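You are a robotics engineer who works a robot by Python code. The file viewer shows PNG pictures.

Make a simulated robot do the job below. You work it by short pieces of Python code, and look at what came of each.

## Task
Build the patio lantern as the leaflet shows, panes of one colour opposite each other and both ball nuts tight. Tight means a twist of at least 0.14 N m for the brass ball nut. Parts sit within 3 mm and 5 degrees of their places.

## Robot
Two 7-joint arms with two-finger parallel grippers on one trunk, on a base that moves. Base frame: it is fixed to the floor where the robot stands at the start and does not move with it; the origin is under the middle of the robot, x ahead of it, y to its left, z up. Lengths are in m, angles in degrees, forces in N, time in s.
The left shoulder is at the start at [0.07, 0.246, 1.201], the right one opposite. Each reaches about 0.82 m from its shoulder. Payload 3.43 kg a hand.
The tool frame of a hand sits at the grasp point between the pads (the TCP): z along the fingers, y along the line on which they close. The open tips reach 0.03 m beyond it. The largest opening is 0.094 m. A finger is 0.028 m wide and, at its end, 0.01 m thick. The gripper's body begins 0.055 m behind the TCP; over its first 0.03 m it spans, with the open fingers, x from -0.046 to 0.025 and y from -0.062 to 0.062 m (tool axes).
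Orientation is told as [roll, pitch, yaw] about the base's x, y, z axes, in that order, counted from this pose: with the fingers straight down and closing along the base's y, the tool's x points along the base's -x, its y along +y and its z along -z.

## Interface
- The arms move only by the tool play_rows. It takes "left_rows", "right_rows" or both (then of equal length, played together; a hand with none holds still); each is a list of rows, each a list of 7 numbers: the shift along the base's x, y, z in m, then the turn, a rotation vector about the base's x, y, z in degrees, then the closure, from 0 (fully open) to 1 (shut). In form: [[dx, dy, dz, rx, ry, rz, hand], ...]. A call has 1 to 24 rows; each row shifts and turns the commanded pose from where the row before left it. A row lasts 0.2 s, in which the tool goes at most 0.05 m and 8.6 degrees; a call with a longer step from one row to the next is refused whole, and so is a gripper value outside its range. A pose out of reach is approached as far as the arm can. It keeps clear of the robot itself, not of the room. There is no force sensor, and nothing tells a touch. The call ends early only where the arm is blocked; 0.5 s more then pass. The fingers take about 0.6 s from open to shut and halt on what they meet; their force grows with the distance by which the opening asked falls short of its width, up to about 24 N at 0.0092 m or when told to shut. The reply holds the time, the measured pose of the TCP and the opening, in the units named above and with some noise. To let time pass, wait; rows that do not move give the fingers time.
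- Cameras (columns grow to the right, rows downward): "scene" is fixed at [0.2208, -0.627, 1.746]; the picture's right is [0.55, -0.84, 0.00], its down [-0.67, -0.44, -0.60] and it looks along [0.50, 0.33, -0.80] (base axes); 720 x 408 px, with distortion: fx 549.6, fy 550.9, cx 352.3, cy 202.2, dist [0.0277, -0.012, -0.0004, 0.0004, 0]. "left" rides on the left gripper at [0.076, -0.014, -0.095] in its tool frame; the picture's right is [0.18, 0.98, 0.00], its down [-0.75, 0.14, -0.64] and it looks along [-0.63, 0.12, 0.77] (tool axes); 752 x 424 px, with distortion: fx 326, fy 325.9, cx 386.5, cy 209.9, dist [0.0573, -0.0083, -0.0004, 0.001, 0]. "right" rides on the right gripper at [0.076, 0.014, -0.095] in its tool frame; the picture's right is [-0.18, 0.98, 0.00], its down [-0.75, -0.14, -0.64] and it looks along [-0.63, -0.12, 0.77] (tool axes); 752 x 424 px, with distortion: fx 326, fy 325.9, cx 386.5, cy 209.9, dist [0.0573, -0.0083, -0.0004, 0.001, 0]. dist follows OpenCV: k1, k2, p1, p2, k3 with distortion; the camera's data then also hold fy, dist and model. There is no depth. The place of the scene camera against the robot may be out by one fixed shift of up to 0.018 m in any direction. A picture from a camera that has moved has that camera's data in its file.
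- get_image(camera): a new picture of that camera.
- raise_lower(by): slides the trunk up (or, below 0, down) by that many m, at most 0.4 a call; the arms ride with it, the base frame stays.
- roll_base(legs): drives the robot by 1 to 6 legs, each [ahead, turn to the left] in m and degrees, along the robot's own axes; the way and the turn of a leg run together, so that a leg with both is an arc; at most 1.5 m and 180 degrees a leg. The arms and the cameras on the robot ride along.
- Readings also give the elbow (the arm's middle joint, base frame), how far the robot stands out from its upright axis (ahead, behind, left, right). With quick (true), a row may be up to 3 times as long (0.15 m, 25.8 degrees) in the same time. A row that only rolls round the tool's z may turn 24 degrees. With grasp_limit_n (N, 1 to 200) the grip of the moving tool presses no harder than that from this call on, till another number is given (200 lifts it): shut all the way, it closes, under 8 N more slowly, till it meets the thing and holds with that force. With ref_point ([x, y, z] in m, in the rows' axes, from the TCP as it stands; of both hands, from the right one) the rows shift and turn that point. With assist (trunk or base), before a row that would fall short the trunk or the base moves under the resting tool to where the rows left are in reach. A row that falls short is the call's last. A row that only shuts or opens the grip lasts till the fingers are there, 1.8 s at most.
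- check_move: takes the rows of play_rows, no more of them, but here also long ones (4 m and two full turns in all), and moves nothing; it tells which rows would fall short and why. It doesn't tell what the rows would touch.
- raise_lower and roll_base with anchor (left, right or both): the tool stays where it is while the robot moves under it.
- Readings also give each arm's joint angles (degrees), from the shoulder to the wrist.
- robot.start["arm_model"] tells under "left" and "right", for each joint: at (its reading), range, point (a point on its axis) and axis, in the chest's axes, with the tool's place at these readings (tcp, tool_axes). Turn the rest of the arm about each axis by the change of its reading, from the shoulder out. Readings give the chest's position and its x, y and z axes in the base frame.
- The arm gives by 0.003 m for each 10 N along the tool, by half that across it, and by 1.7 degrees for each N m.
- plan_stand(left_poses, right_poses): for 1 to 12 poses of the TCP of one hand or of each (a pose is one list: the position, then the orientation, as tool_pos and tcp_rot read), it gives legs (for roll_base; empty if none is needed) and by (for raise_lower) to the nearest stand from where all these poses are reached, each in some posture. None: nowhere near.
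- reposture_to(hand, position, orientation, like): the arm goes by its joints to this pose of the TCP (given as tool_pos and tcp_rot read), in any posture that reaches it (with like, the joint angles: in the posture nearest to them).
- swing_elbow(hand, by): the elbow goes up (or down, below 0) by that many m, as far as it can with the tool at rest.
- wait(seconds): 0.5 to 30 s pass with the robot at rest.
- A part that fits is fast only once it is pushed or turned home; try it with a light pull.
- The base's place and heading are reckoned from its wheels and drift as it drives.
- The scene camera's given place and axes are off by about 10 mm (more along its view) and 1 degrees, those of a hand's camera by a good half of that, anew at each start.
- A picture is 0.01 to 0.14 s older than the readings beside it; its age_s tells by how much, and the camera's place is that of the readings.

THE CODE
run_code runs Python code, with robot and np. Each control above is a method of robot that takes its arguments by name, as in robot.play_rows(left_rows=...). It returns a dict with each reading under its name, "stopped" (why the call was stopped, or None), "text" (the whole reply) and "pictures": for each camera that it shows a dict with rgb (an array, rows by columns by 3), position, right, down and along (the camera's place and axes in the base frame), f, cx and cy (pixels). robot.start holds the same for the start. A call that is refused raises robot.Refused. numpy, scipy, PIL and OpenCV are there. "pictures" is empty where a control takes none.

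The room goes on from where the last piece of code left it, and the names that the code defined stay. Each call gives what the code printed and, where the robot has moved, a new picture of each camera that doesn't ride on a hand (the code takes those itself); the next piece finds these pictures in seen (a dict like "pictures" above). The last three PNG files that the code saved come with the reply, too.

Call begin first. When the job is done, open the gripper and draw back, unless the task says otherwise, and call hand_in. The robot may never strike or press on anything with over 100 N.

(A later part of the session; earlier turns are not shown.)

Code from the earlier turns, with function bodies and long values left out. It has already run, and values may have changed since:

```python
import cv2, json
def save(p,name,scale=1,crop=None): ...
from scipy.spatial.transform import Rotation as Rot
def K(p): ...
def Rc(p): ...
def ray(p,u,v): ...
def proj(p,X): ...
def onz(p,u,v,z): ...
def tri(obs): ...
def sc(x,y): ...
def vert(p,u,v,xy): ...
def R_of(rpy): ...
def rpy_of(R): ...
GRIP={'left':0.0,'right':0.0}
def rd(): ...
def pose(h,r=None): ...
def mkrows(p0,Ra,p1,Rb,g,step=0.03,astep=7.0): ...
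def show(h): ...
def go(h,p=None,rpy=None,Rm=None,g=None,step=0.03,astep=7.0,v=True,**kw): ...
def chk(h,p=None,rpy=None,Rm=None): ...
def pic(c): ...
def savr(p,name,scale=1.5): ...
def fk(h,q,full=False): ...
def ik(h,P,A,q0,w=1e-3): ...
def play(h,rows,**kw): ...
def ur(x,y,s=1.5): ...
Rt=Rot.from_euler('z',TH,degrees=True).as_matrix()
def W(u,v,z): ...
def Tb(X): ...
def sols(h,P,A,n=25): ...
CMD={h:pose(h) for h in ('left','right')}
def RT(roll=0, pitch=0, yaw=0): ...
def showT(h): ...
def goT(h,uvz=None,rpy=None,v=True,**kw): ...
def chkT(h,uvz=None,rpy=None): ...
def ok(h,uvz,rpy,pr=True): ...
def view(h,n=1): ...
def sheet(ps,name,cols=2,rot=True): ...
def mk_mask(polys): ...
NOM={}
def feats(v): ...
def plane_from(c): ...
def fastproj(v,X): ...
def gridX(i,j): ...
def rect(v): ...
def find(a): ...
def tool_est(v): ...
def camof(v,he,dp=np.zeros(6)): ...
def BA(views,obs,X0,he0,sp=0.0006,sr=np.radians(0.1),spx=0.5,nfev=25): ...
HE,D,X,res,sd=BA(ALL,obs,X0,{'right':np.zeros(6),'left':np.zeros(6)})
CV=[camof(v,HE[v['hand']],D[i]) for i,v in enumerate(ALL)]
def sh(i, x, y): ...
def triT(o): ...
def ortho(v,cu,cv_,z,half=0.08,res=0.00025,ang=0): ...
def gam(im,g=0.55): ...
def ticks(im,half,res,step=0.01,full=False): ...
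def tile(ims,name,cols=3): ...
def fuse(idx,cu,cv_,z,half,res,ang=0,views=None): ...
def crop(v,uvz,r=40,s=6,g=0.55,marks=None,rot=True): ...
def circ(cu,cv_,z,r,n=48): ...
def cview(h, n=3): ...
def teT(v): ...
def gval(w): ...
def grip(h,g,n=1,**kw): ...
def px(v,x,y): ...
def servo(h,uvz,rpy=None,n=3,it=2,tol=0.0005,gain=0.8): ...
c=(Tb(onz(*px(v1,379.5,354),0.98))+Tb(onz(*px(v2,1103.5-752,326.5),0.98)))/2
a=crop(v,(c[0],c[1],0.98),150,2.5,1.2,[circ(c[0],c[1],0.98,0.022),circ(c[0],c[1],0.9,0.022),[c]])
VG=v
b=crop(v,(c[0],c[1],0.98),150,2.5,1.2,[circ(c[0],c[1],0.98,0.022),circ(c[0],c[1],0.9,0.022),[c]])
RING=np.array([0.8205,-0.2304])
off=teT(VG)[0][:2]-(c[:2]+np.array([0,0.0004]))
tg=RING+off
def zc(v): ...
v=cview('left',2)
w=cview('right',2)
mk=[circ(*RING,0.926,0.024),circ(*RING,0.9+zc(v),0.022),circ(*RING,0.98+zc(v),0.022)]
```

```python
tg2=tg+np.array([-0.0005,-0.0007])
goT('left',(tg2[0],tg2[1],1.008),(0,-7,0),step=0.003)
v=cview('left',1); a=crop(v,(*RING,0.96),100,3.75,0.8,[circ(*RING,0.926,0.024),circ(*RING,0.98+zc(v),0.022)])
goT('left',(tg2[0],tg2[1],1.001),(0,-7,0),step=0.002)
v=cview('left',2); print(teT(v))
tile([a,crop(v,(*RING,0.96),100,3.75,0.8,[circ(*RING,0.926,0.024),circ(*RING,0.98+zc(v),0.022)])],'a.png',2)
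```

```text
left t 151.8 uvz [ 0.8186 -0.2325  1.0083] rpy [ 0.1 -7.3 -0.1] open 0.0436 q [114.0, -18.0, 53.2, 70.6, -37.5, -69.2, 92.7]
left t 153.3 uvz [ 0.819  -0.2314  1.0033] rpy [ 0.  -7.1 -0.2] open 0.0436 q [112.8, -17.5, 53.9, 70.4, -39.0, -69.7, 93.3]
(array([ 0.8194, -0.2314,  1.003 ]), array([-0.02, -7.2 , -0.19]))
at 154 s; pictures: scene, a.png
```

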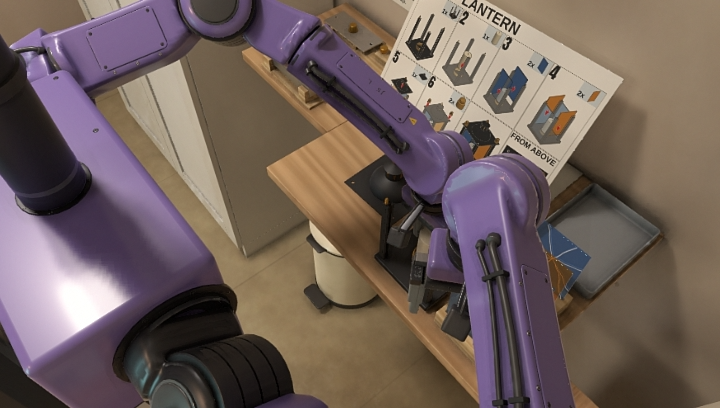

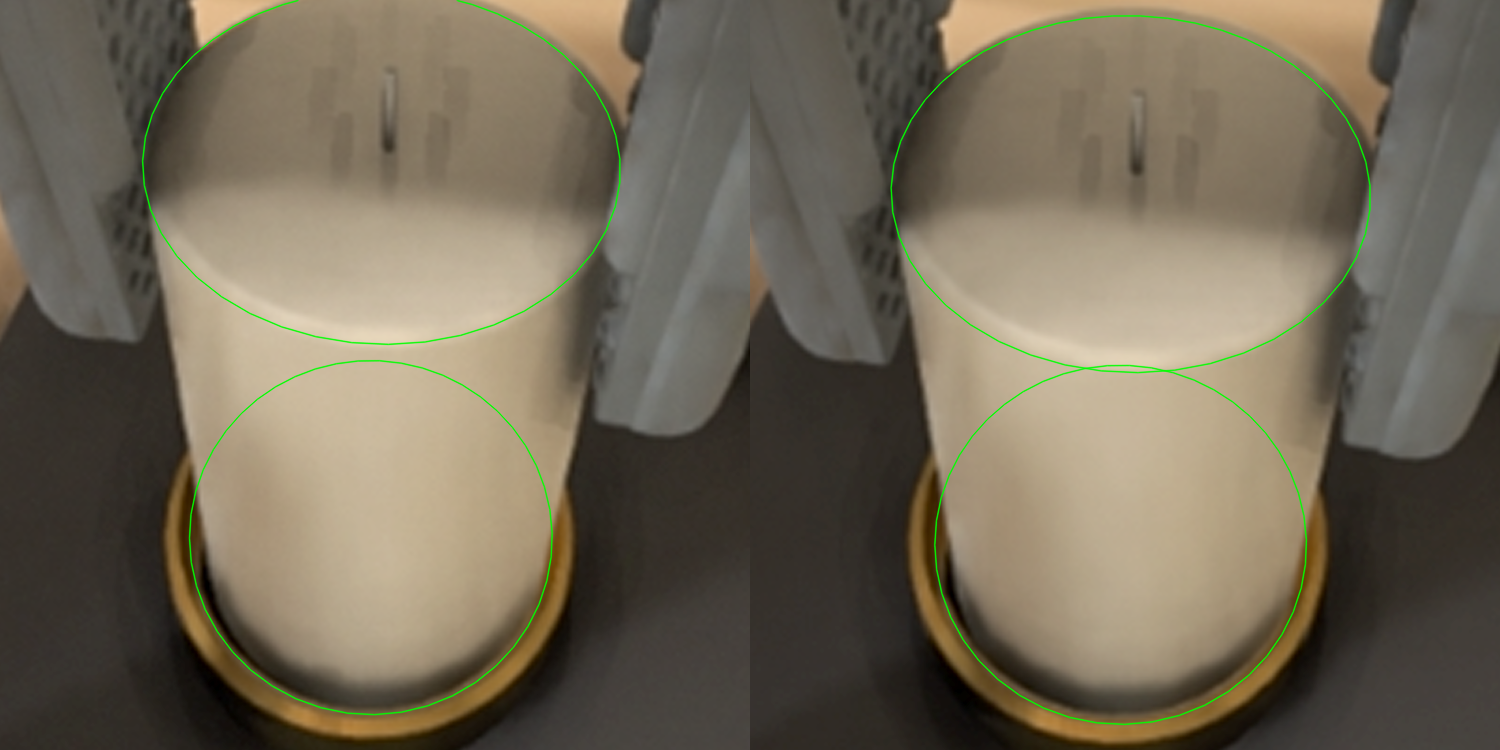

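```python
goT('left',(tg2[0],tg2[1]+0.0004,1.0005),(0,-7,0),step=0.002)
grip('left',gval(0.058),2,grasp_limit_n=200)
goT('left',(tg[0],tg[1],1.05),(0,-7,0),step=0.01)
v=cview('left',2); a=crop(v,(*RING,0.96),100,3.75,0.8,[circ(*RING,0.926,0.024),circ(*RING,0.992,0.022),[(*RING,0.992)]])
goT('left',(tg[0],tg[1],1.16),(0,-7,0),step=0.025)
goT('left',(0.78,-0.02,1.17),(0,0,-60),g=0)
w=cview('right',2)
tile([a,crop(w,(*RING,0.98),75,5,0.8,[circ(*RING,0.926,0.024),circ(*RING,0.992,0.022)])],'a.png',2)
```

```text
left t 154.7 uvz [ 0.8191 -0.2315  1.0033] rpy [ 0.  -7.1 -0.2] open 0.0436 q [112.7, -17.5, 53.9, 70.4, -39.1, -69.7, 93.3]
left opening 0.0576
left t 157.0 uvz [ 0.8199 -0.2294  1.0478] rpy [-0.4 -7.  -0.2] open 0.0576 q [118.0, -15.5, 56.6, 71.7, -34.0, -73.7, 92.7]
left t 159.4 uvz [ 0.8201 -0.2303  1.1592] rpy [-0.4 -7.  -0.1] open 0.0576 q [126.9, -13.0, 63.4, 67.9, -22.8, -88.1, 93.7]
left t 161.8 uvz [ 0.7798 -0.0203  1.1683] rpy [ -0.3  -0.3 -60.1] open 0.0937 q [123.8, 31.6, 72.1, 107.4, -31.8, -99.6, 40.3]
at 163 s; pictures: scene, a.png
```

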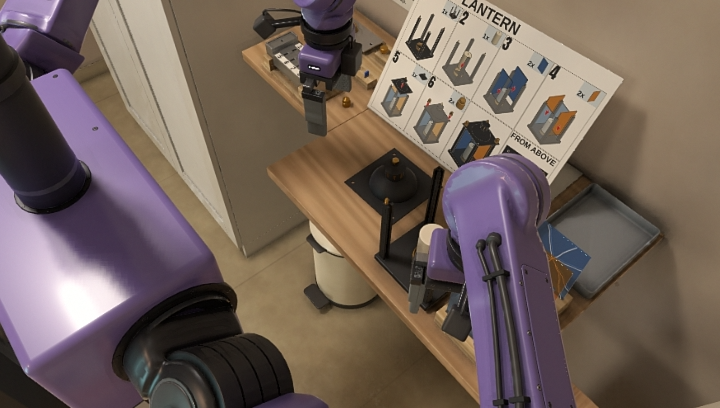

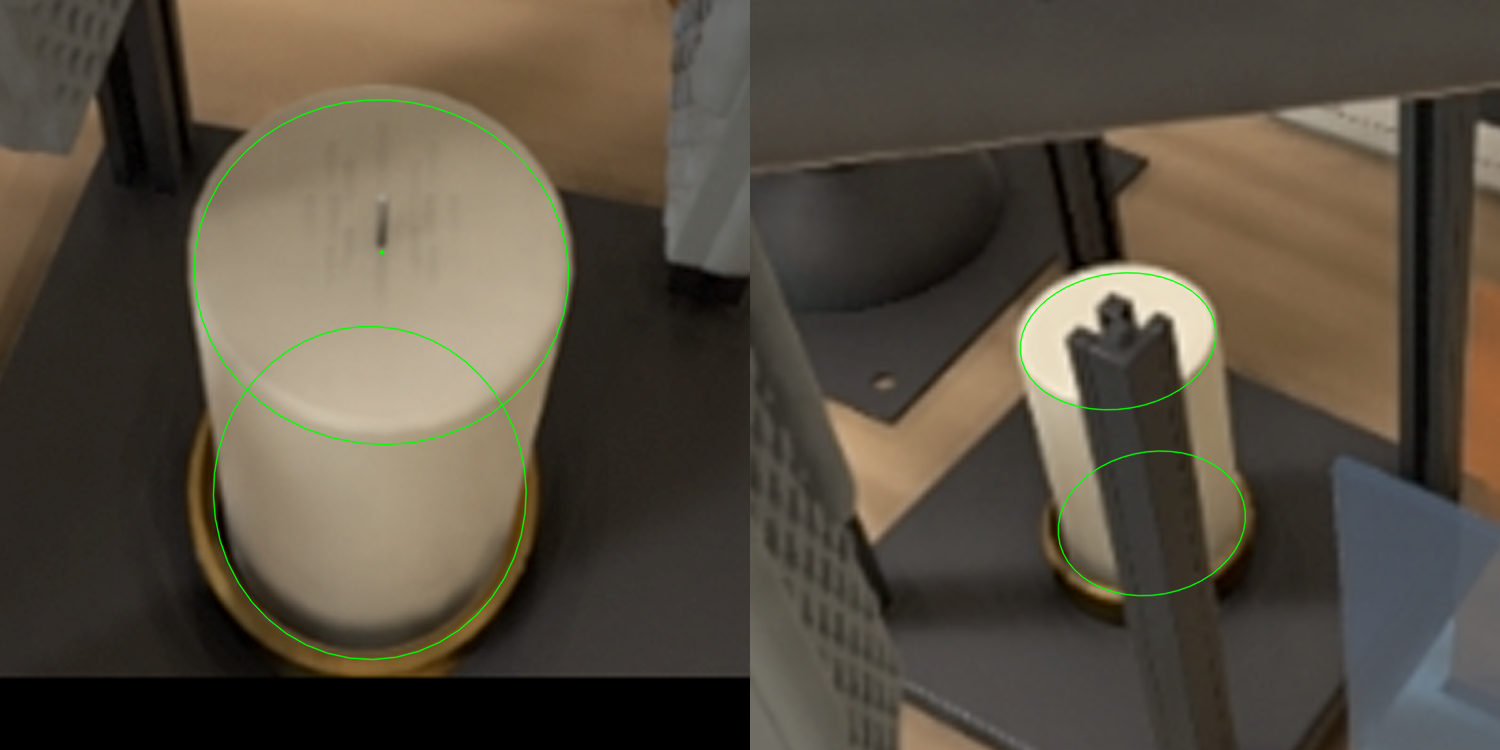

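```python
SV=[]
for uvz,rpy in [((0.80,-0.37,1.14),(0,10,0)),((0.77,-0.23,1.13),(0,12,0)),((0.86,-0.23,1.13),(0,12,0)),((0.82,-0.19,1.13),(0,12,-80)),((0.82,-0.28,1.13),(0,12,-80)),((0.81,-0.34,1.14),(0,10,-80)),((0.90,-0.34,1.14),(0,10,-80)),((0.86,-0.36,1.14),(0,10,0)),((0.82,-0.38,1.14),(0,10,90)),((0.82,-0.27,1.13),(0,12,90)),((0.82,-0.19,1.13),(0,12,90))]:
    if ok('right',uvz,rpy):
        goT('right',uvz,rpy); SV.append(cview('right',3))
sheet(SV[:6],'a.png'); sheet(SV[6:],'b.png')
```

```text
right t 164.5 uvz [ 0.7999 -0.3713  1.138 ] rpy [-0.   9.9  0.2] open 0.094 q [130.5, 57.2, 54.0, 105.4, -27.0, -112.3, 76.5]
right t 167.7 uvz [ 0.772  -0.2308  1.1291] rpy [ 0.2 11.9  0.2] open 0.094 q [125.6, 39.3, 60.4, 108.7, -24.4, -100.4, 88.3]
right t 170.4 uvz [ 0.8619 -0.2305  1.1276] rpy [ 0.1 12.1  0.3] open 0.094 q [118.3, 29.2, 61.5, 84.9, -21.3, -106.6, 79.5]
right t 174.7 uvz [ 0.8219 -0.1911  1.1291] rpy [  0.2  11.9 -79.9] open 0.094 q [136.1, 30.1, 46.0, 104.4, -23.9, -71.5, 146.6]
right t 177.4 uvz [ 0.8202 -0.2821  1.1284] rpy [  0.1  12.  -79.7] open 0.094 q [141.3, 43.0, 38.8, 107.8, -25.8, -76.8, 139.9]
right t 179.9 uvz [ 0.8109 -0.3426  1.1376] rpy [ -0.2  10.2 -79.8] open 0.094 q [146.8, 51.5, 34.1, 109.3, -27.4, -84.3, 138.5]
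right t 182.6 uvz [ 0.902  -0.3427  1.1385] rpy [  0.   10.2 -79.8] open 0.094 q [132.2, 39.5, 40.9, 85.3, -20.7, -87.3, 130.2]
right t 186.9 uvz [ 0.8611 -0.3626  1.1378] rpy [ 0.1  9.9 -0. ] open 0.094 q [125.1, 46.0, 54.4, 89.6, -25.1, -109.9, 69.3]
right t 191.4 uvz [ 0.8198 -0.3821  1.139 ] rpy [ 0.   9.9 90.2] open 0.094 q [117.3, 60.0, 70.8, 109.0, -41.7, -120.2, -3.2]
right t 194.2 uvz [ 0.8212 -0.2707  1.1295] rpy [ 0.1 12.3 90. ] open 0.094 q [116.1, 41.5, 71.1, 106.1, -39.2, -116.0, 8.8]
right t 196.8 uvz [ 0.8205 -0.1895  1.1285] rpy [ 0.1 12.3 90.2] open 0.094 q [114.4, 27.8, 73.2, 99.7, -36.6, -114.2, 14.7]
at 198 s; pictures: scene, a.png, b.png
```

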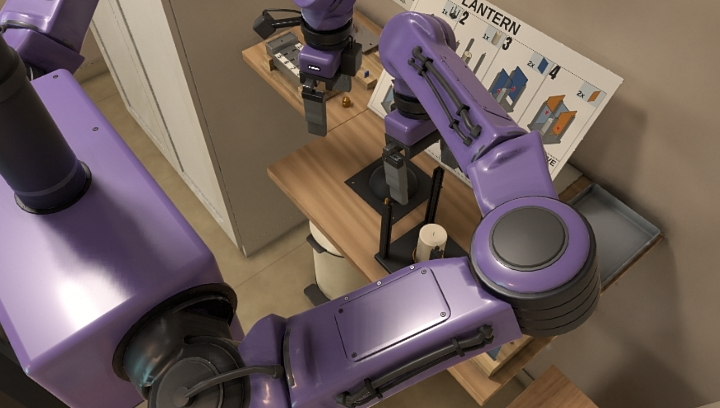

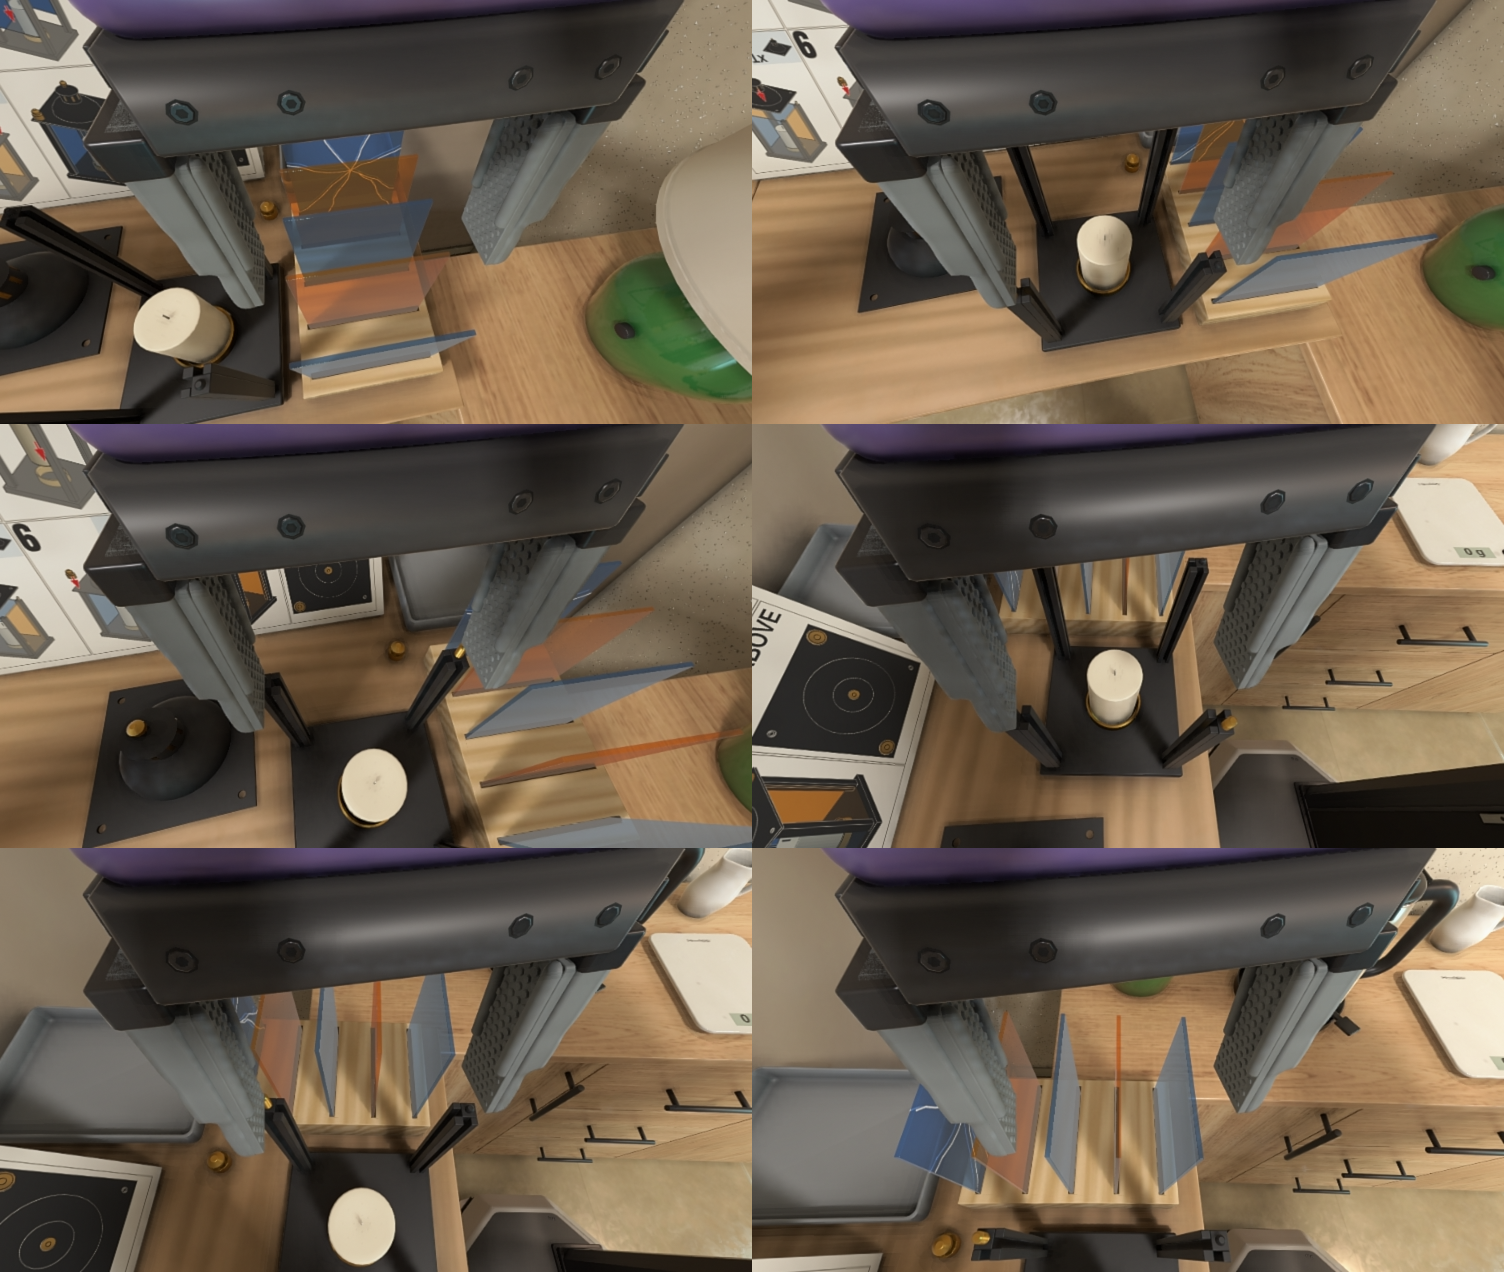

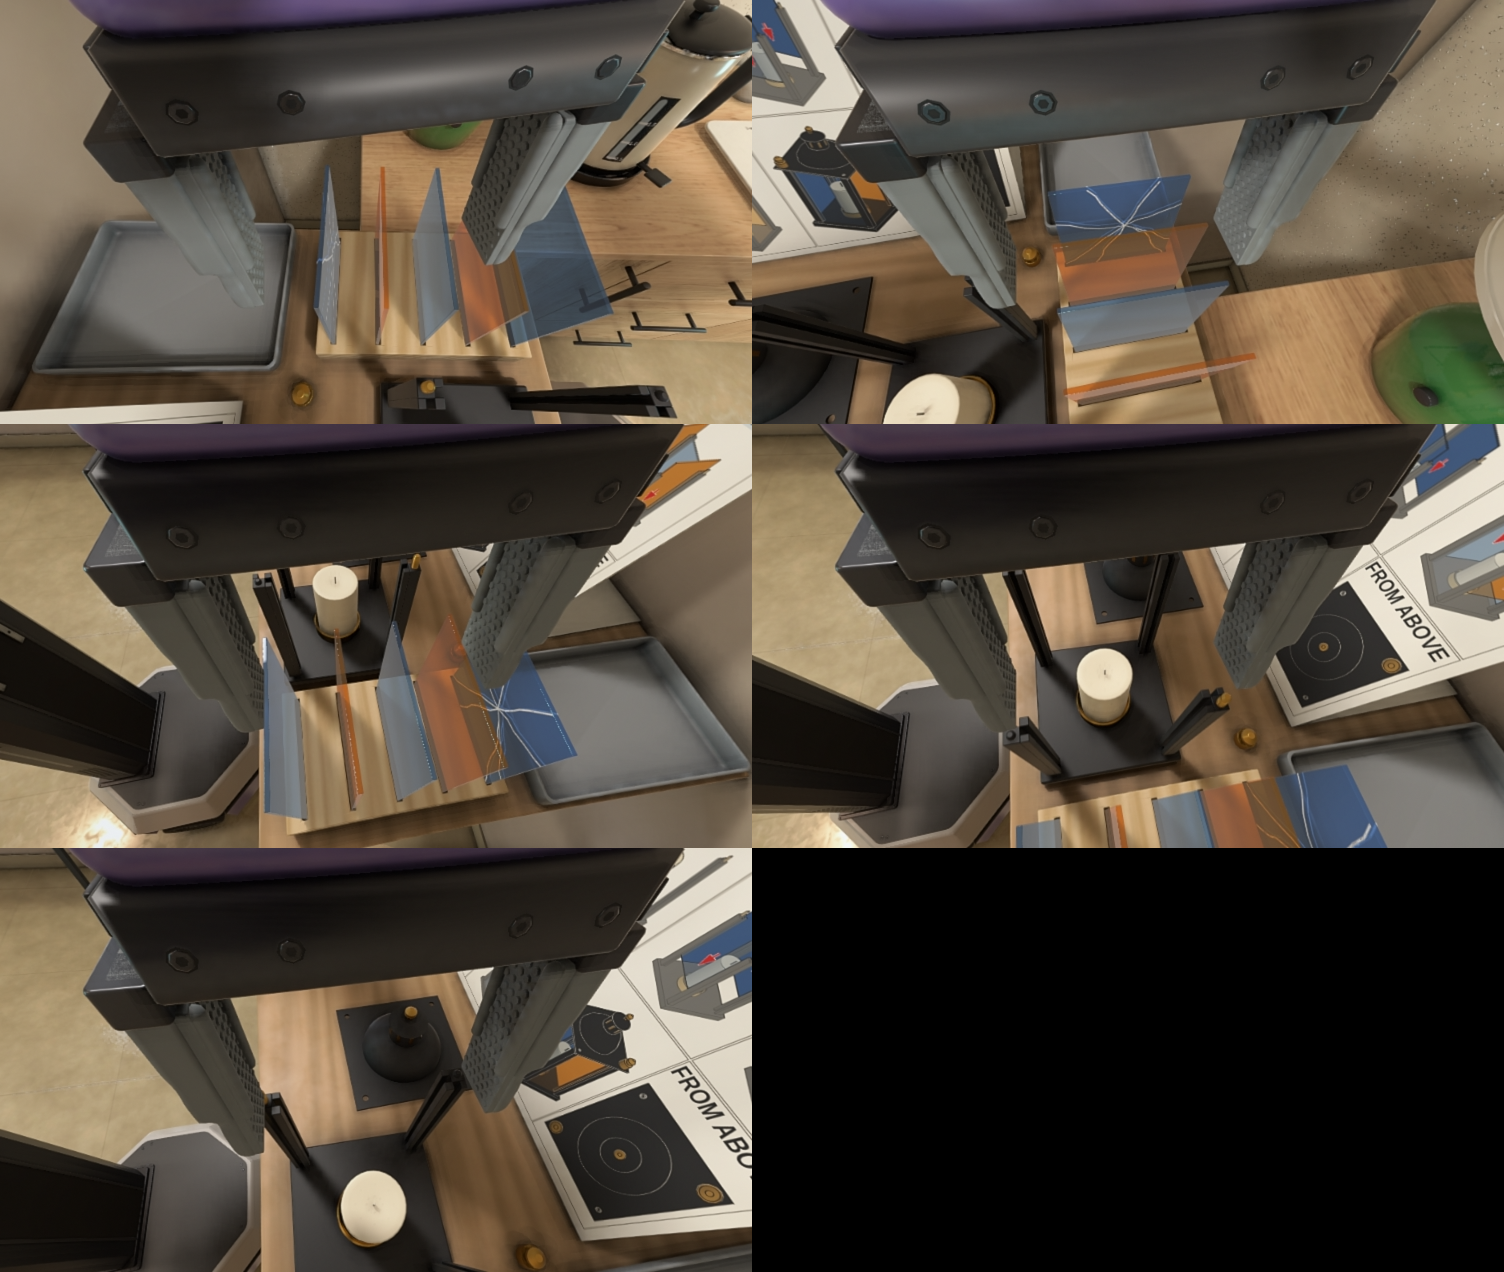

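```python
def sv(i,x,y): return px(SV[i],x%752,y%424)
PN={}
PN['b1']=(triT([sv(5,1202,1158),sv(0,290,370),sv(8,265,640)]),triT([sv(5,1184,1017),sv(0,475,333),sv(8,266,811)]))
PN['o1']=(triT([sv(5,1118,1158),sv(7,1065,391),sv(8,336,632)]),triT([sv(5,1119,1017),sv(0,452,257),sv(7,1255,357),sv(8,360,795)]))
PN['b2']=(triT([sv(5,1047,1157),sv(6,456,309),sv(7,1058,311),sv(8,395,622)]),triT([sv(5,1063,1015),sv(6,438,169),sv(0,432,200),sv(7,1227,284),sv(8,438,781)]))
PN['o2']=(triT([sv(6,386,308),sv(7,1053,250),sv(8,451,616)]),triT([sv(6,383,168),sv(0,417,155),sv(7,1206,224),sv(8,508,767)]))
for k,(a,b) in PN.items(): print(k,a,b)
LC=np.array([0.8203,-0.2304]); LA=-1.2; HS=0.0545
def L2T(a,b,z): 
    ca,sa=np.cos(np.radians(LA)),np.sin(np.radians(LA)); return np.array([LC[0]+ca*a-sa*b,LC[1]+sa*a+ca*b,z])
sel={(-1,-1):[0,1,4,5,9],(-1,1):[1,3,10],(1,1):[2,3,7,10],(1,-1):[2,4,5,6,9]}
ims=[]
for k,ii in sel.items():
    cc=L2T(k[0]*HS,k[1]*HS,0)
    row=[ticks(gam(ortho(SV[i],cc[0],cc[1],1.066,0.015,0.0001,LA)[0],0.5),0.015,0.0001,0.005,True) for i in ii]
    ims+=row+[np.zeros_like(row[0])]*(5-len(row))
tile(ims,'a.png',5)
```

```text
b1 (array([ 0.7624, -0.3245,  1.0568]), array([0.7, 1.3, 1.5])) (array([ 0.7613, -0.425 ,  1.0595]), array([0.2, 0.6, 0.6]))
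o1 (array([ 0.8109, -0.3255,  1.0559]), array([0.3, 0.3, 0. ])) (array([ 0.8082, -0.4275,  1.0559]), array([0.3, 1.6, 0.2, 1.4]))
b2 (array([ 0.8511, -0.3257,  1.0581]), array([0.3, 0.3, 0.6, 0.9])) (array([ 0.8493, -0.4271,  1.0575]), array([0.3, 1. , 0.5, 0.8, 2. ]))
o2 (array([ 0.8911, -0.3264,  1.0562]), array([0.1, 1.8, 1.9])) (array([ 0.8896, -0.4273,  1.0581]), array([1.1, 0.4, 0.1, 1.3]))
at 198 s; pictures: a.png
```

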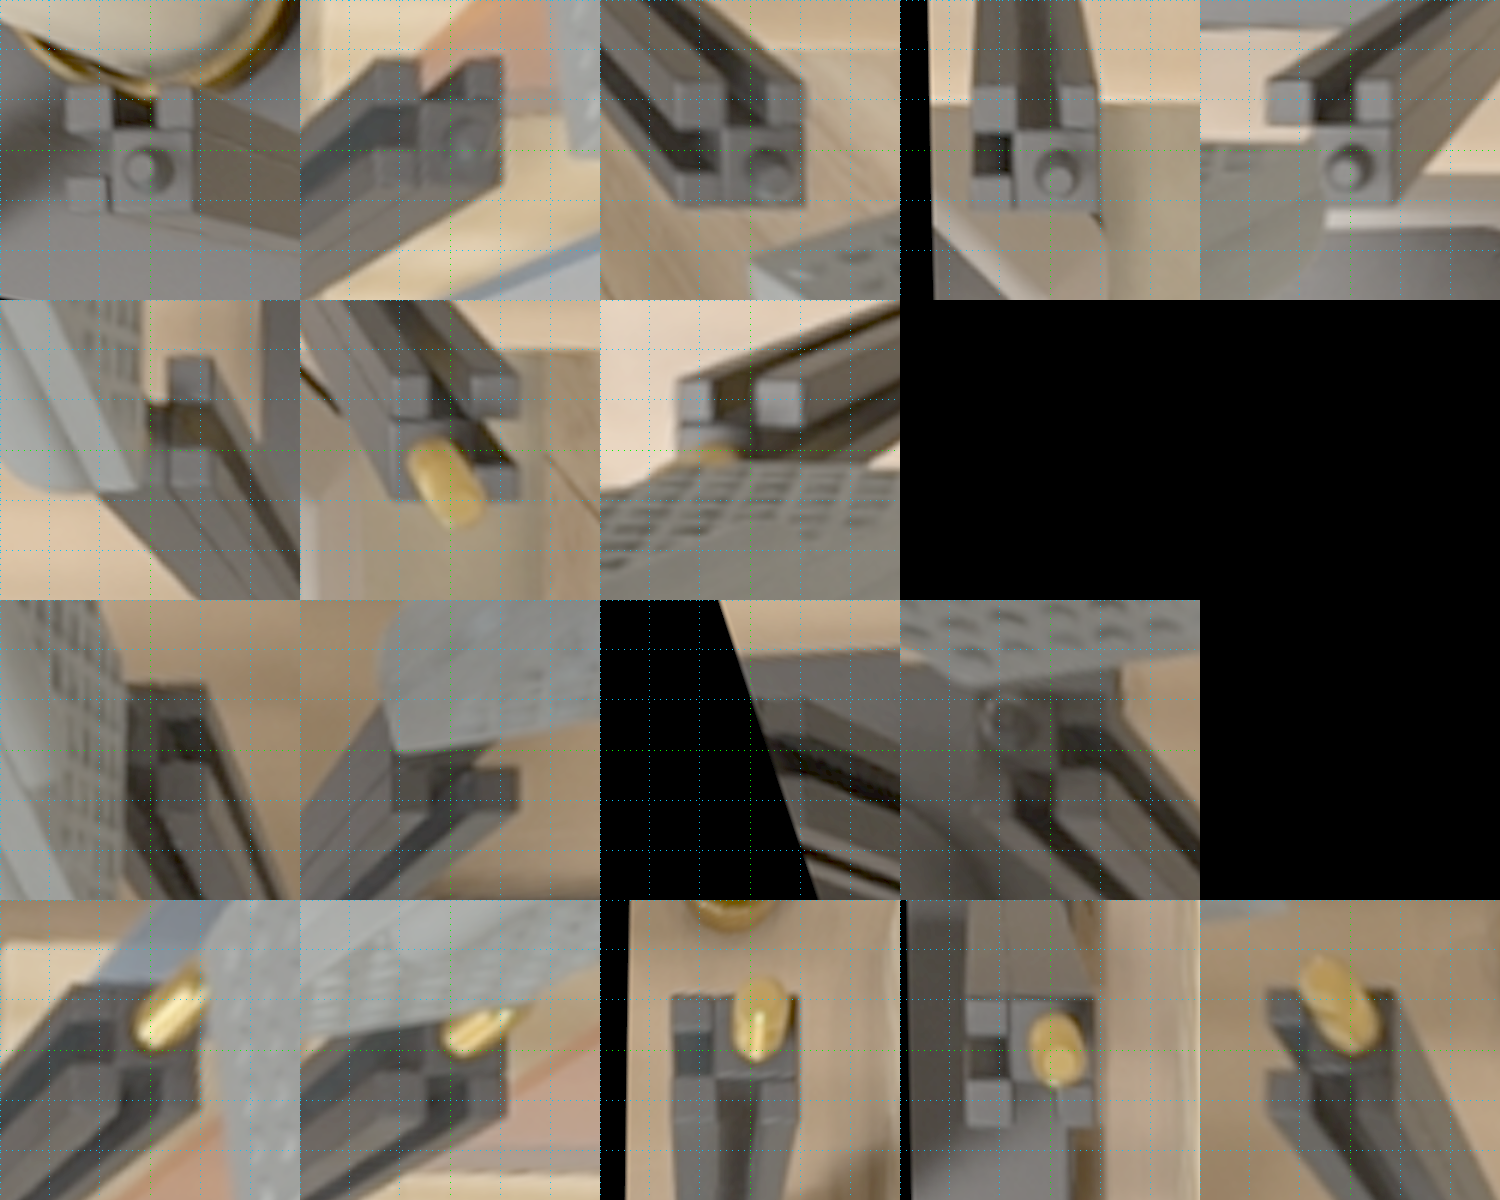

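```python
def o2px(v,cu,cv_,z,I,J,half=0.015,res=0.0001,ang=None):
    ang=LA if ang is None else ang
    a=half-J*res; b=half-I*res; ca,sa=np.cos(np.radians(ang)),np.sin(np.radians(ang))
    return (v,*fastproj(v,np.array([W(cu+ca*a-sa*b,cv_+sa*a+ca*b,z)]))[0])
meas={(-1,-1):{0:(112,130),1:(122,103),4:(120,127),5:(116,130),9:(111,123)},(-1,1):{1:(170,102),3:(170,117),10:(156,124)},(1,1):{2:(162,165),3:(172,168),10:(156,170)},(1,-1):{2:(115,168),4:(125,170),5:(115,178),6:(111,181),9:(111,171)}}
IC={}
for k,m in meas.items():
    cc=L2T(k[0]*HS,k[1]*HS,0); IC[k],e=triT([o2px(SV[i],cc[0],cc[1],1.066,*p) for i,p in m.items()]); print(k,IC[k],e)
A=np.array(list(IC.keys()),float); B=np.array([IC[k][:2] for k in IC]); cen=B.mean(0)
zz=((B-cen)@[1,1j])@np.conj(A@[1,1j])/8; print(cen,abs(zz),np.degrees(np.angle(zz)))
```

```text
(-1, -1) [ 0.7676 -0.2804  1.0678] [1.2 1.2 0.2 0.3 0.2]
(-1, 1) [ 0.7706 -0.1767  1.0683] [0.7 0.5 0.7]
(1, 1) [ 0.8733 -0.1786  1.0683] [0.2 0.2 0.4]
(1, -1) [ 0.871  -0.2823  1.0676] [0.6 0.6 0.5 0.3 0.1]
[ 0.8207 -0.2295] 0.05170654147942237 -1.2751164812313727
at 198 s; pictures: none, as the robot has not moved
```

```python
LC=np.array([0.8207,-0.2295]); LA=-1.28; HI=0.0517; HG=0.05395; ZP=1.068
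print('slot o1 near',triT([sv(5,1117,1193),sv(7,1078,404),sv(2,481,785)]))
print('slot b2 near',triT([sv(5,1071,1193),sv(6,423,344),sv(7,1073,351),sv(2,467,736)]))
for x in (1161,1117,1071,1025): print(Tb(onz(*sv(5,x,1193),0.925)))
for x in (1157,1119,1081,1042): print(Tb(onz(*sv(5,x,1086),0.925)))
print('shade',triT([sv(0,657,215),sv(7,1475,255)]))
def toolproj(h,X):
    t,Rn=NOM[h]; he=HE[h]; o=dict(CV[0] if h=='right' else CV[-1]); o['position']=t+he[:3]; o['right'],o['down'],o['along']=(Rot.from_rotvec(he[3:]).as_matrix()@Rn).T
    return np.array([751,423])-fastproj(o,np.atleast_2d(np.array(X,float)))
print(toolproj('right',[[0.0507,0,0.15],[-0.0507,0,0.15],[0.012,0.0015,0.03],[0.012,0.0115,0.03],[0.0507,0,0]]))
def okpath(h,L):
    p0,Ra=CMD[h]; rows=[]
    for uvz,rpy in L:
        rows+=mkrows(p0,Ra,W(*uvz),RT(*rpy),GRIP[h],0.15,40); p0,Ra=W(*uvz),RT(*rpy)
    print(len(rows),robot.check_move(**{h+'_rows':rows})['text'])
for y in (89,-91):
    okpath('right',[((0.765,-0.375,1.13),(0,0,y)),((0.765,-0.375,1.057),(0,0,y)),((0.765,-0.375,1.25),(0,0,y)),((0.875,-0.23,1.25),(0,0,y)),((0.875,-0.23,1.065),(0,0,y))])
```

```text
slot o1 near (array([ 0.8067, -0.3238,  0.9365]), array([0.5, 0.5, 0.9]))
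slot b2 near (array([ 0.8469, -0.3245,  0.9374]), array([0.4, 0.7, 1.2, 1.2]))
[ 0.7651 -0.3253  0.925 ]
[ 0.8057 -0.3255  0.925 ]
[ 0.8477 -0.3259  0.925 ]
[ 0.8891 -0.3266  0.925 ]
[ 0.7603 -0.4342  0.925 ]
[ 0.8021 -0.4339  0.925 ]
[ 0.8434 -0.4337  0.925 ]
[ 0.8852 -0.4335  0.925 ]
shade (array([ 0.8586, -0.7078,  0.9515]), array([8.4, 8.4]))
[[385.5423 429.4047]
 [356.9933 283.8604]
 [375.5016 281.7949]
 [352.6154 285.8564]
 [412.8572 351.4879]]
9 every row is in reach
12 every row is in reach
at 198 s; pictures: scene
```

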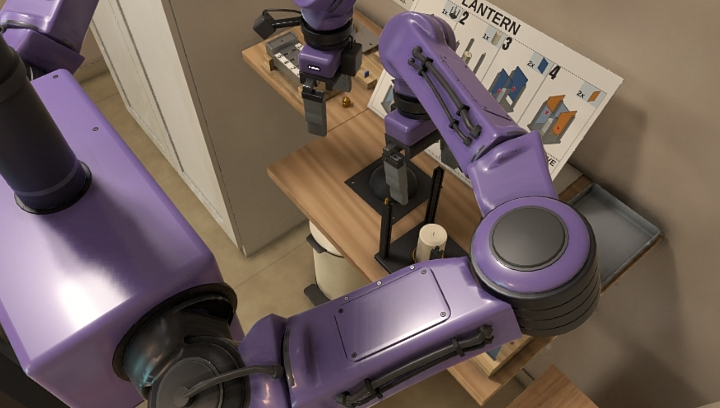

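```python
YB=88.7
goT('right',(0.80,-0.25,1.15),(0,0,YB),g=gval(0.022))
goT('right',(0.765,-0.385,1.15),(0,0,YB))
goT('right',(0.765,-0.385,1.10),(0,0,YB),step=0.015)
servo('right',(0.765,-0.385,1.10),(0,0,YB))
v=cview('right',2); print(teT(v))
tile([crop(v,(0.765,-0.385,1.05),130,3,0.8,[[PN['b1'][0][0],PN['b1'][1][0]],[PN['o1'][0][0],PN['o1'][1][0]]])],'a.png',1)
```

```text
right t 199.5 uvz [ 0.8003 -0.2481  1.1482] rpy [-0.1  0.1 88.9] open 0.0223 q [114.5, 47.6, 77.7, 111.1, -37.4, -109.4, 7.8]
right t 201.1 uvz [ 0.7653 -0.3879  1.1473] rpy [-0.2 -0.  88.9] open 0.0223 q [119.1, 73.9, 74.4, 120.3, -36.5, -119.2, -2.6]
right t 202.4 uvz [ 0.7661 -0.3881  1.0977] rpy [-0.1  0.1 88.9] open 0.0223 q [113.9, 74.9, 71.7, 122.1, -46.5, -110.7, -6.9]
 err mm [-0.8  3.   2.1] deg [ 0.1   0.13 -0.2 ]
 err mm [-0.2  0.9  0.1] deg [ 0.1  0.1 -0.2]
(array([ 0.7653, -0.3844,  1.1007]), array([ 0.32, -0.22, 88.41]))
at 207 s; pictures: scene, a.png
```

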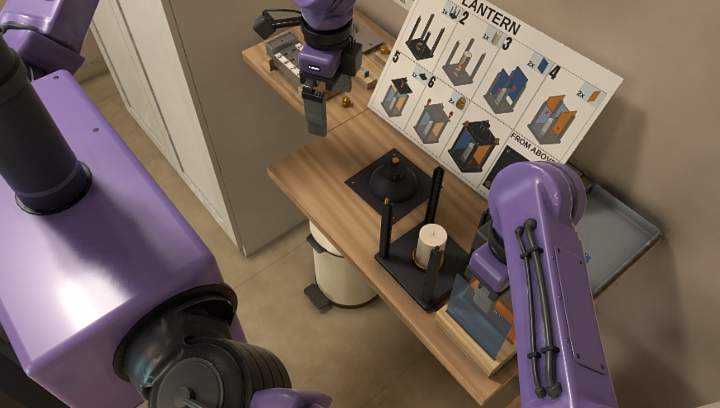

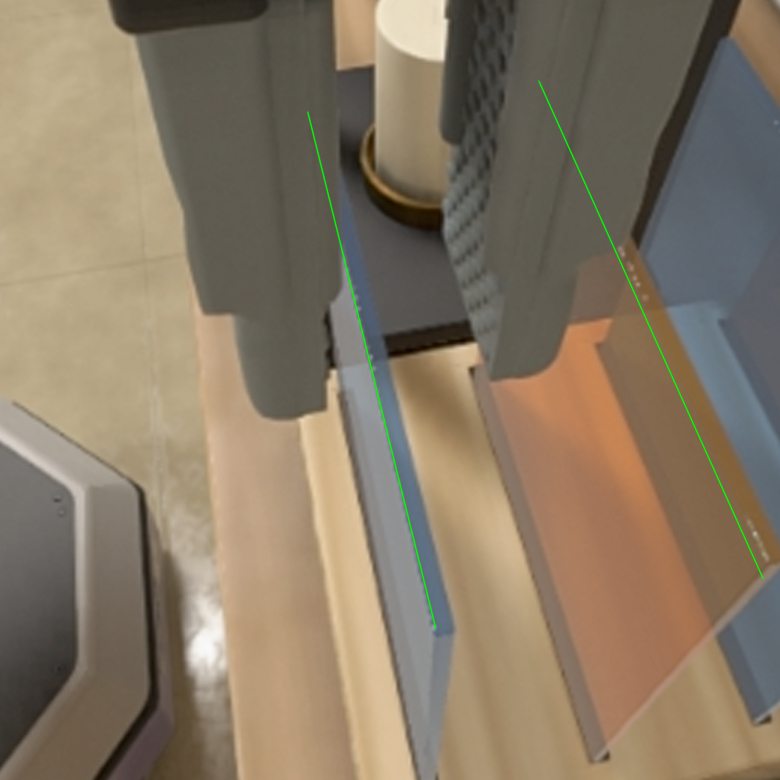

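```python
goT('right',(0.7652,-0.385,1.057),(0,0,YB),step=0.01)
servo('right',(0.7652,-0.385,1.057),(0,0,YB))
v0=cview('right',2); print(teT(v0))
grip('right',gval(0.008),1); grip('right',1.0,2); 
v=cview('right',3); print(teT(v),v['open']); VG=v
tile([crop(x,(0.765,-0.41,1.03),110,3.4,0.8) for x in (v0,v)],'a.png',2)
```

```text
right t 208.9 uvz [ 0.764  -0.3827  1.0579] rpy [ 0.4 -0.3 88.5] open 0.0223 q [104.9, 75.1, 73.8, 122.8, -54.5, -104.6, -8.6]
 err mm [ 1.1 -2.1 -0.8] deg [-0.31 -0.39  0.2 ]
 err mm [-1.4 -0.4 -0.7] deg [0.  0.  0.3]
(array([ 0.7636, -0.3852,  1.0566]), array([ 0.06,  0.06, 88.92]))
right opening 0.008
right opening 0.007
(array([ 0.7635, -0.3852,  1.0555]), array([ 0.06,  0.04, 88.93])) 0.007
at 217 s; pictures: scene, a.png
```

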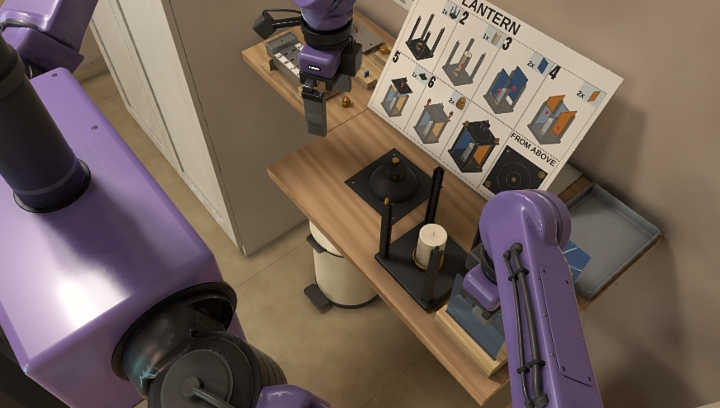

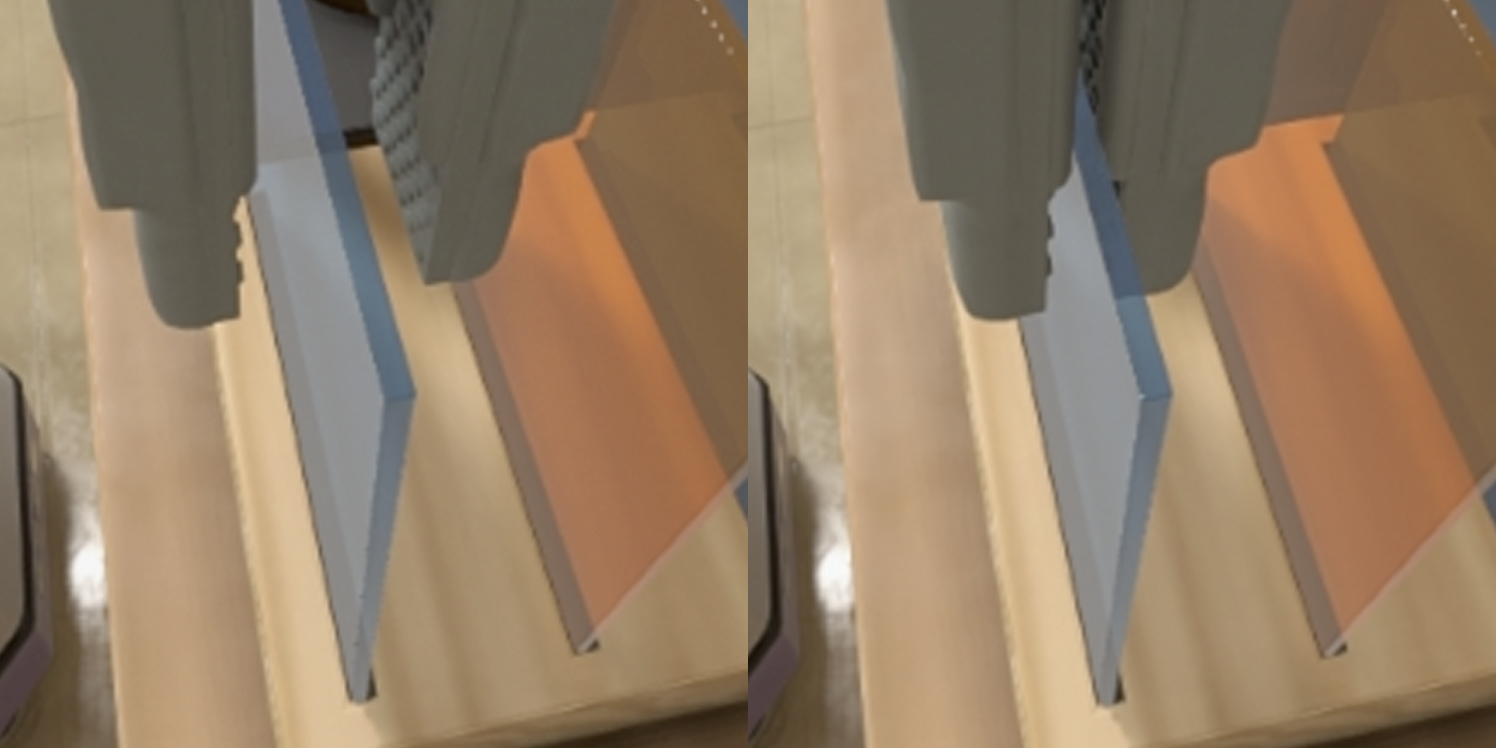

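```python
grip('right',gval(0.02),2)
goT('right',(0.7655,-0.385,1.04),(0,0,YB),step=0.005)
servo('right',(0.7655,-0.385,1.04),(0,0,YB),it=3,gain=0.6,tol=0.0007)
grip('right',gval(0.011),1); grip('right',1.0,2); 
v=cview('right',3); print(teT(v),v['open']); VG=v
goT('right',(0.7655,-0.385,1.055),(0,0,YB),step=0.003)
v1=cview('right',1)
tile([crop(x,(0.765,-0.41,1.03),110,3.4,0.8) for x in (v,v1)],'a.png',2)
```

```text
right opening 0.0201
right t 219.0 uvz [ 0.7643 -0.3855  1.0387] rpy [ 0.1  0.1 88.9] open 0.0201 q [103.0, 75.1, 72.4, 122.7, -58.6, -101.2, -10.7]
 err mm [1.1 0.3 1.3] deg [-0.  -0.1 -0.2]
 err mm [0.4 0.5 1.2] deg [-0.  -0.1 -0.2]
 err mm [-0.8 -0.6  0.3] deg [-0.  -0.1 -0.2]
right opening 0.011
right opening 0.007
(array([ 0.7668, -0.3857,  1.0401]), array([ 0.01,  0.05, 88.33])) 0.007
right t 228.9 uvz [ 0.7667 -0.386   1.0569] rpy [-0.1  0.1 88.5] open 0.007 q [105.5, 75.2, 72.8, 122.8, -55.4, -103.9, -9.2]
at 229 s; pictures: scene, a.png
```

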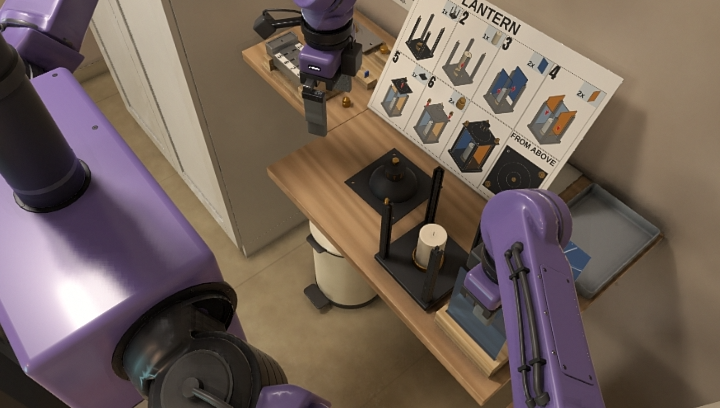

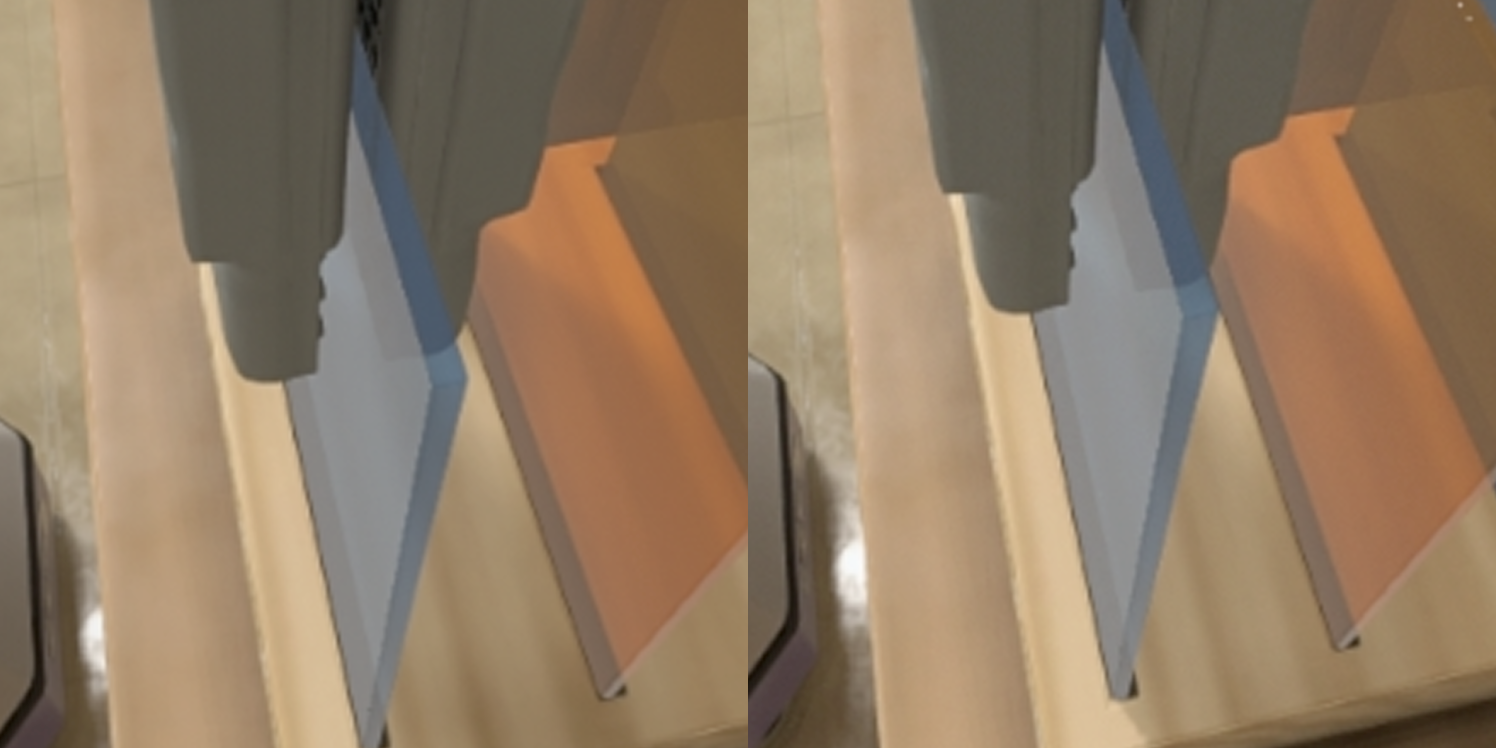

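```python
goT('right',(0.7655,-0.385,1.085),(0,0,YB),step=0.006)
goT('right',(0.7655,-0.385,1.24),(0,0,YB),step=0.025)
gb=L2T(HG,0,0); print(gb)
goT('right',(gb[0],gb[1]-0.0095,1.24),(0,0,YB),step=0.02)
if ok('left',(0.86,-0.07,1.11),(0,-28,-90)): goT('left',(0.86,-0.07,1.11),(0,-28,-90))
goT('right',(gb[0],gb[1]-0.0095,1.225),(0,0,YB),step=0.008)
v=cview('right',3); w=cview('left',3); print(teT(v),teT(w))
sheet([v,w],'a.png')
```

```text
right t 230.9 uvz [ 0.766  -0.3844  1.0849] rpy [ 0.1  0.  88.4] open 0.007 q [109.4, 74.9, 73.7, 122.3, -49.6, -108.7, -7.1]
right t 232.7 uvz [ 0.7653 -0.3868  1.2405] rpy [ 0.1  0.  88.4] open 0.007 q [129.7, 68.4, 76.4, 112.6, -17.4, -134.5, 7.0]
[ 0.8746 -0.2307  0.    ]
right t 235.3 uvz [ 0.8728 -0.2379  1.2387] rpy [ 0.1  0.1 88.4] open 0.007 q [118.5, 34.3, 80.5, 85.2, -24.8, -122.6, 4.4]
left t 237.0 uvz [ 0.8592 -0.0688  1.1088] rpy [ -0.5 -27.9 -90. ] open 0.0937 q [94.9, 34.7, 87.9, 95.4, -49.0, -78.4, -10.0]
right t 237.7 uvz [ 0.8737 -0.2387  1.2249] rpy [ 0.1  0.  88.4] open 0.007 q [116.9, 35.0, 80.3, 86.6, -27.6, -120.2, 3.4]
(array([ 0.8747, -0.2385,  1.224 ]), array([ 0.05,  0.01, 88.41])) (array([ 0.8589, -0.0695,  1.1095]), array([ -0.38, -28.07, -89.89]))
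at 241 s; pictures: scene, a.png
```

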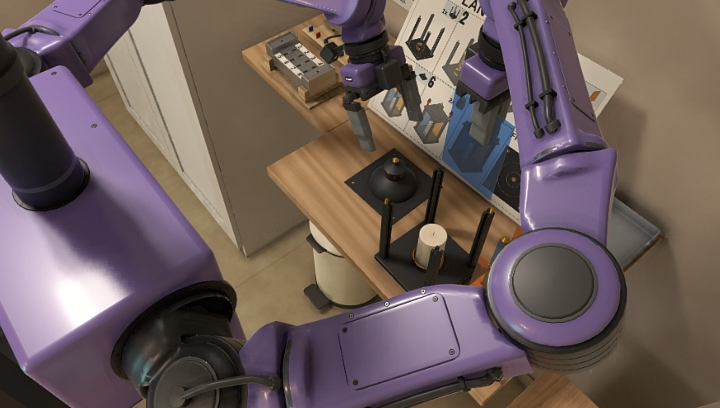

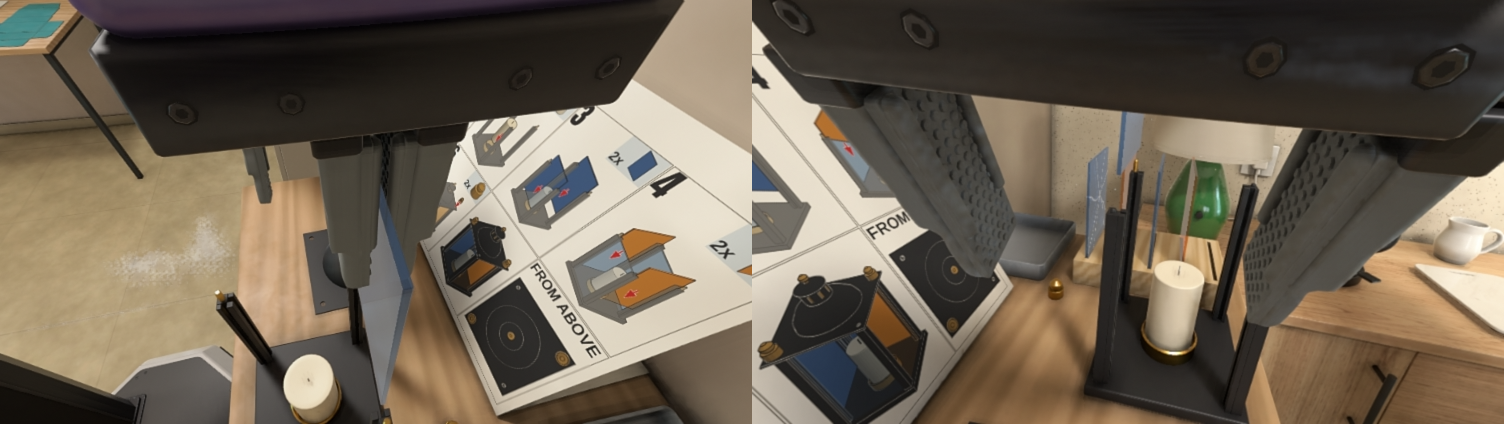

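```python
def post_lines(sa,sb,z=None):
    z=ZP if z is None else z
    def sq(a0,a1,b0,b1): return np.array([L2T(sa*a,sb*b,z) for a,b in ((a0,b0),(a1,b0),(a1,b1),(a0,b1),(a0,b0))])
    i=HI
    return [sq(i,i+.008,i,i+.008),sq(i-.0045,i,i-.0045,i),sq(i-.0045,i,i+.0045,i+.008),sq(i+.0045,i+.008,i-.0045,i)]
def posts(): return [l for sa in (-1,1) for sb in (-1,1) for l in post_lines(sa,sb)]
def pane_pts(te,P):
    # P: xc, zb, width, height, y at top, y at bottom, in-plane tilt(deg)
    xc,zb,wd,ht,y0,y1,tl=P; out={}
    for sx in (-1,1):
        for sy in (-1,1):
            for top in (0,1):
                q=np.array([xc+sx*wd/2,(y0 if top else y1)+sy*0.0015,zb-top*ht]); q[0]+=np.radians(tl)*(-top*ht); q[2]-=np.radians(tl)*sx*wd/2
                out[sx,sy,top]=Tb(te[0]+te[1]@q)
    return out
def pane_lines(te,P):
    q=pane_pts(te,P); return [np.array([q[-1,sy,0],q[1,sy,0],q[1,sy,1],q[-1,sy,1],q[-1,sy,0]]) for sy in (-1,1)]
def crop2(v,uvz,r,s,g=0.6,A=(),B=()):
    raw=crop(v,uvz,r,s,g); c=fastproj(v,np.array([W(*uvz)]))[0]; n=raw.shape[0]; im=raw.copy()
    for L,col in ((A,(0,255,0)),(B,(255,0,0))):
        for pl in L:
            q=-(fastproj(v,np.array(pl)@Rt.T)-c)*s+n/2
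            if np.abs(q).max()<1e4: cv2.polylines(im,[(q*16).astype(np.int32)],False,col,1,cv2.LINE_AA,4)
    return raw,cv2.addWeighted(raw,0.35,im,0.65,0)
def cpx(v,uvz,r,s,I,J):
    c=fastproj(v,np.array([W(*uvz)]))[0]; n=int(2*r*s); return (v,c[0]-(I-n/2)/s,c[1]-(J-n/2)/s)
P=[-0.0097,0.133,0.1015,0.15,0,0,0]
q=pane_pts(v['te'],P)
a=crop2(v,q[1,1,0],25,10,0.6,posts(),pane_lines(v['te'],P)); b=crop2(v,q[1,1,1],25,10,0.6,posts(),pane_lines(v['te'],P)); c_=crop2(w,(q[-1,1,0]+L2T(HG,HI,ZP))/2,50,5,0.6,posts(),pane_lines(v['te'],P))
tile([a[0],b[0],c_[0],a[1],b[1],c_[1]],'a.png',3)
```

```text
at 241 s; pictures: a.png
```

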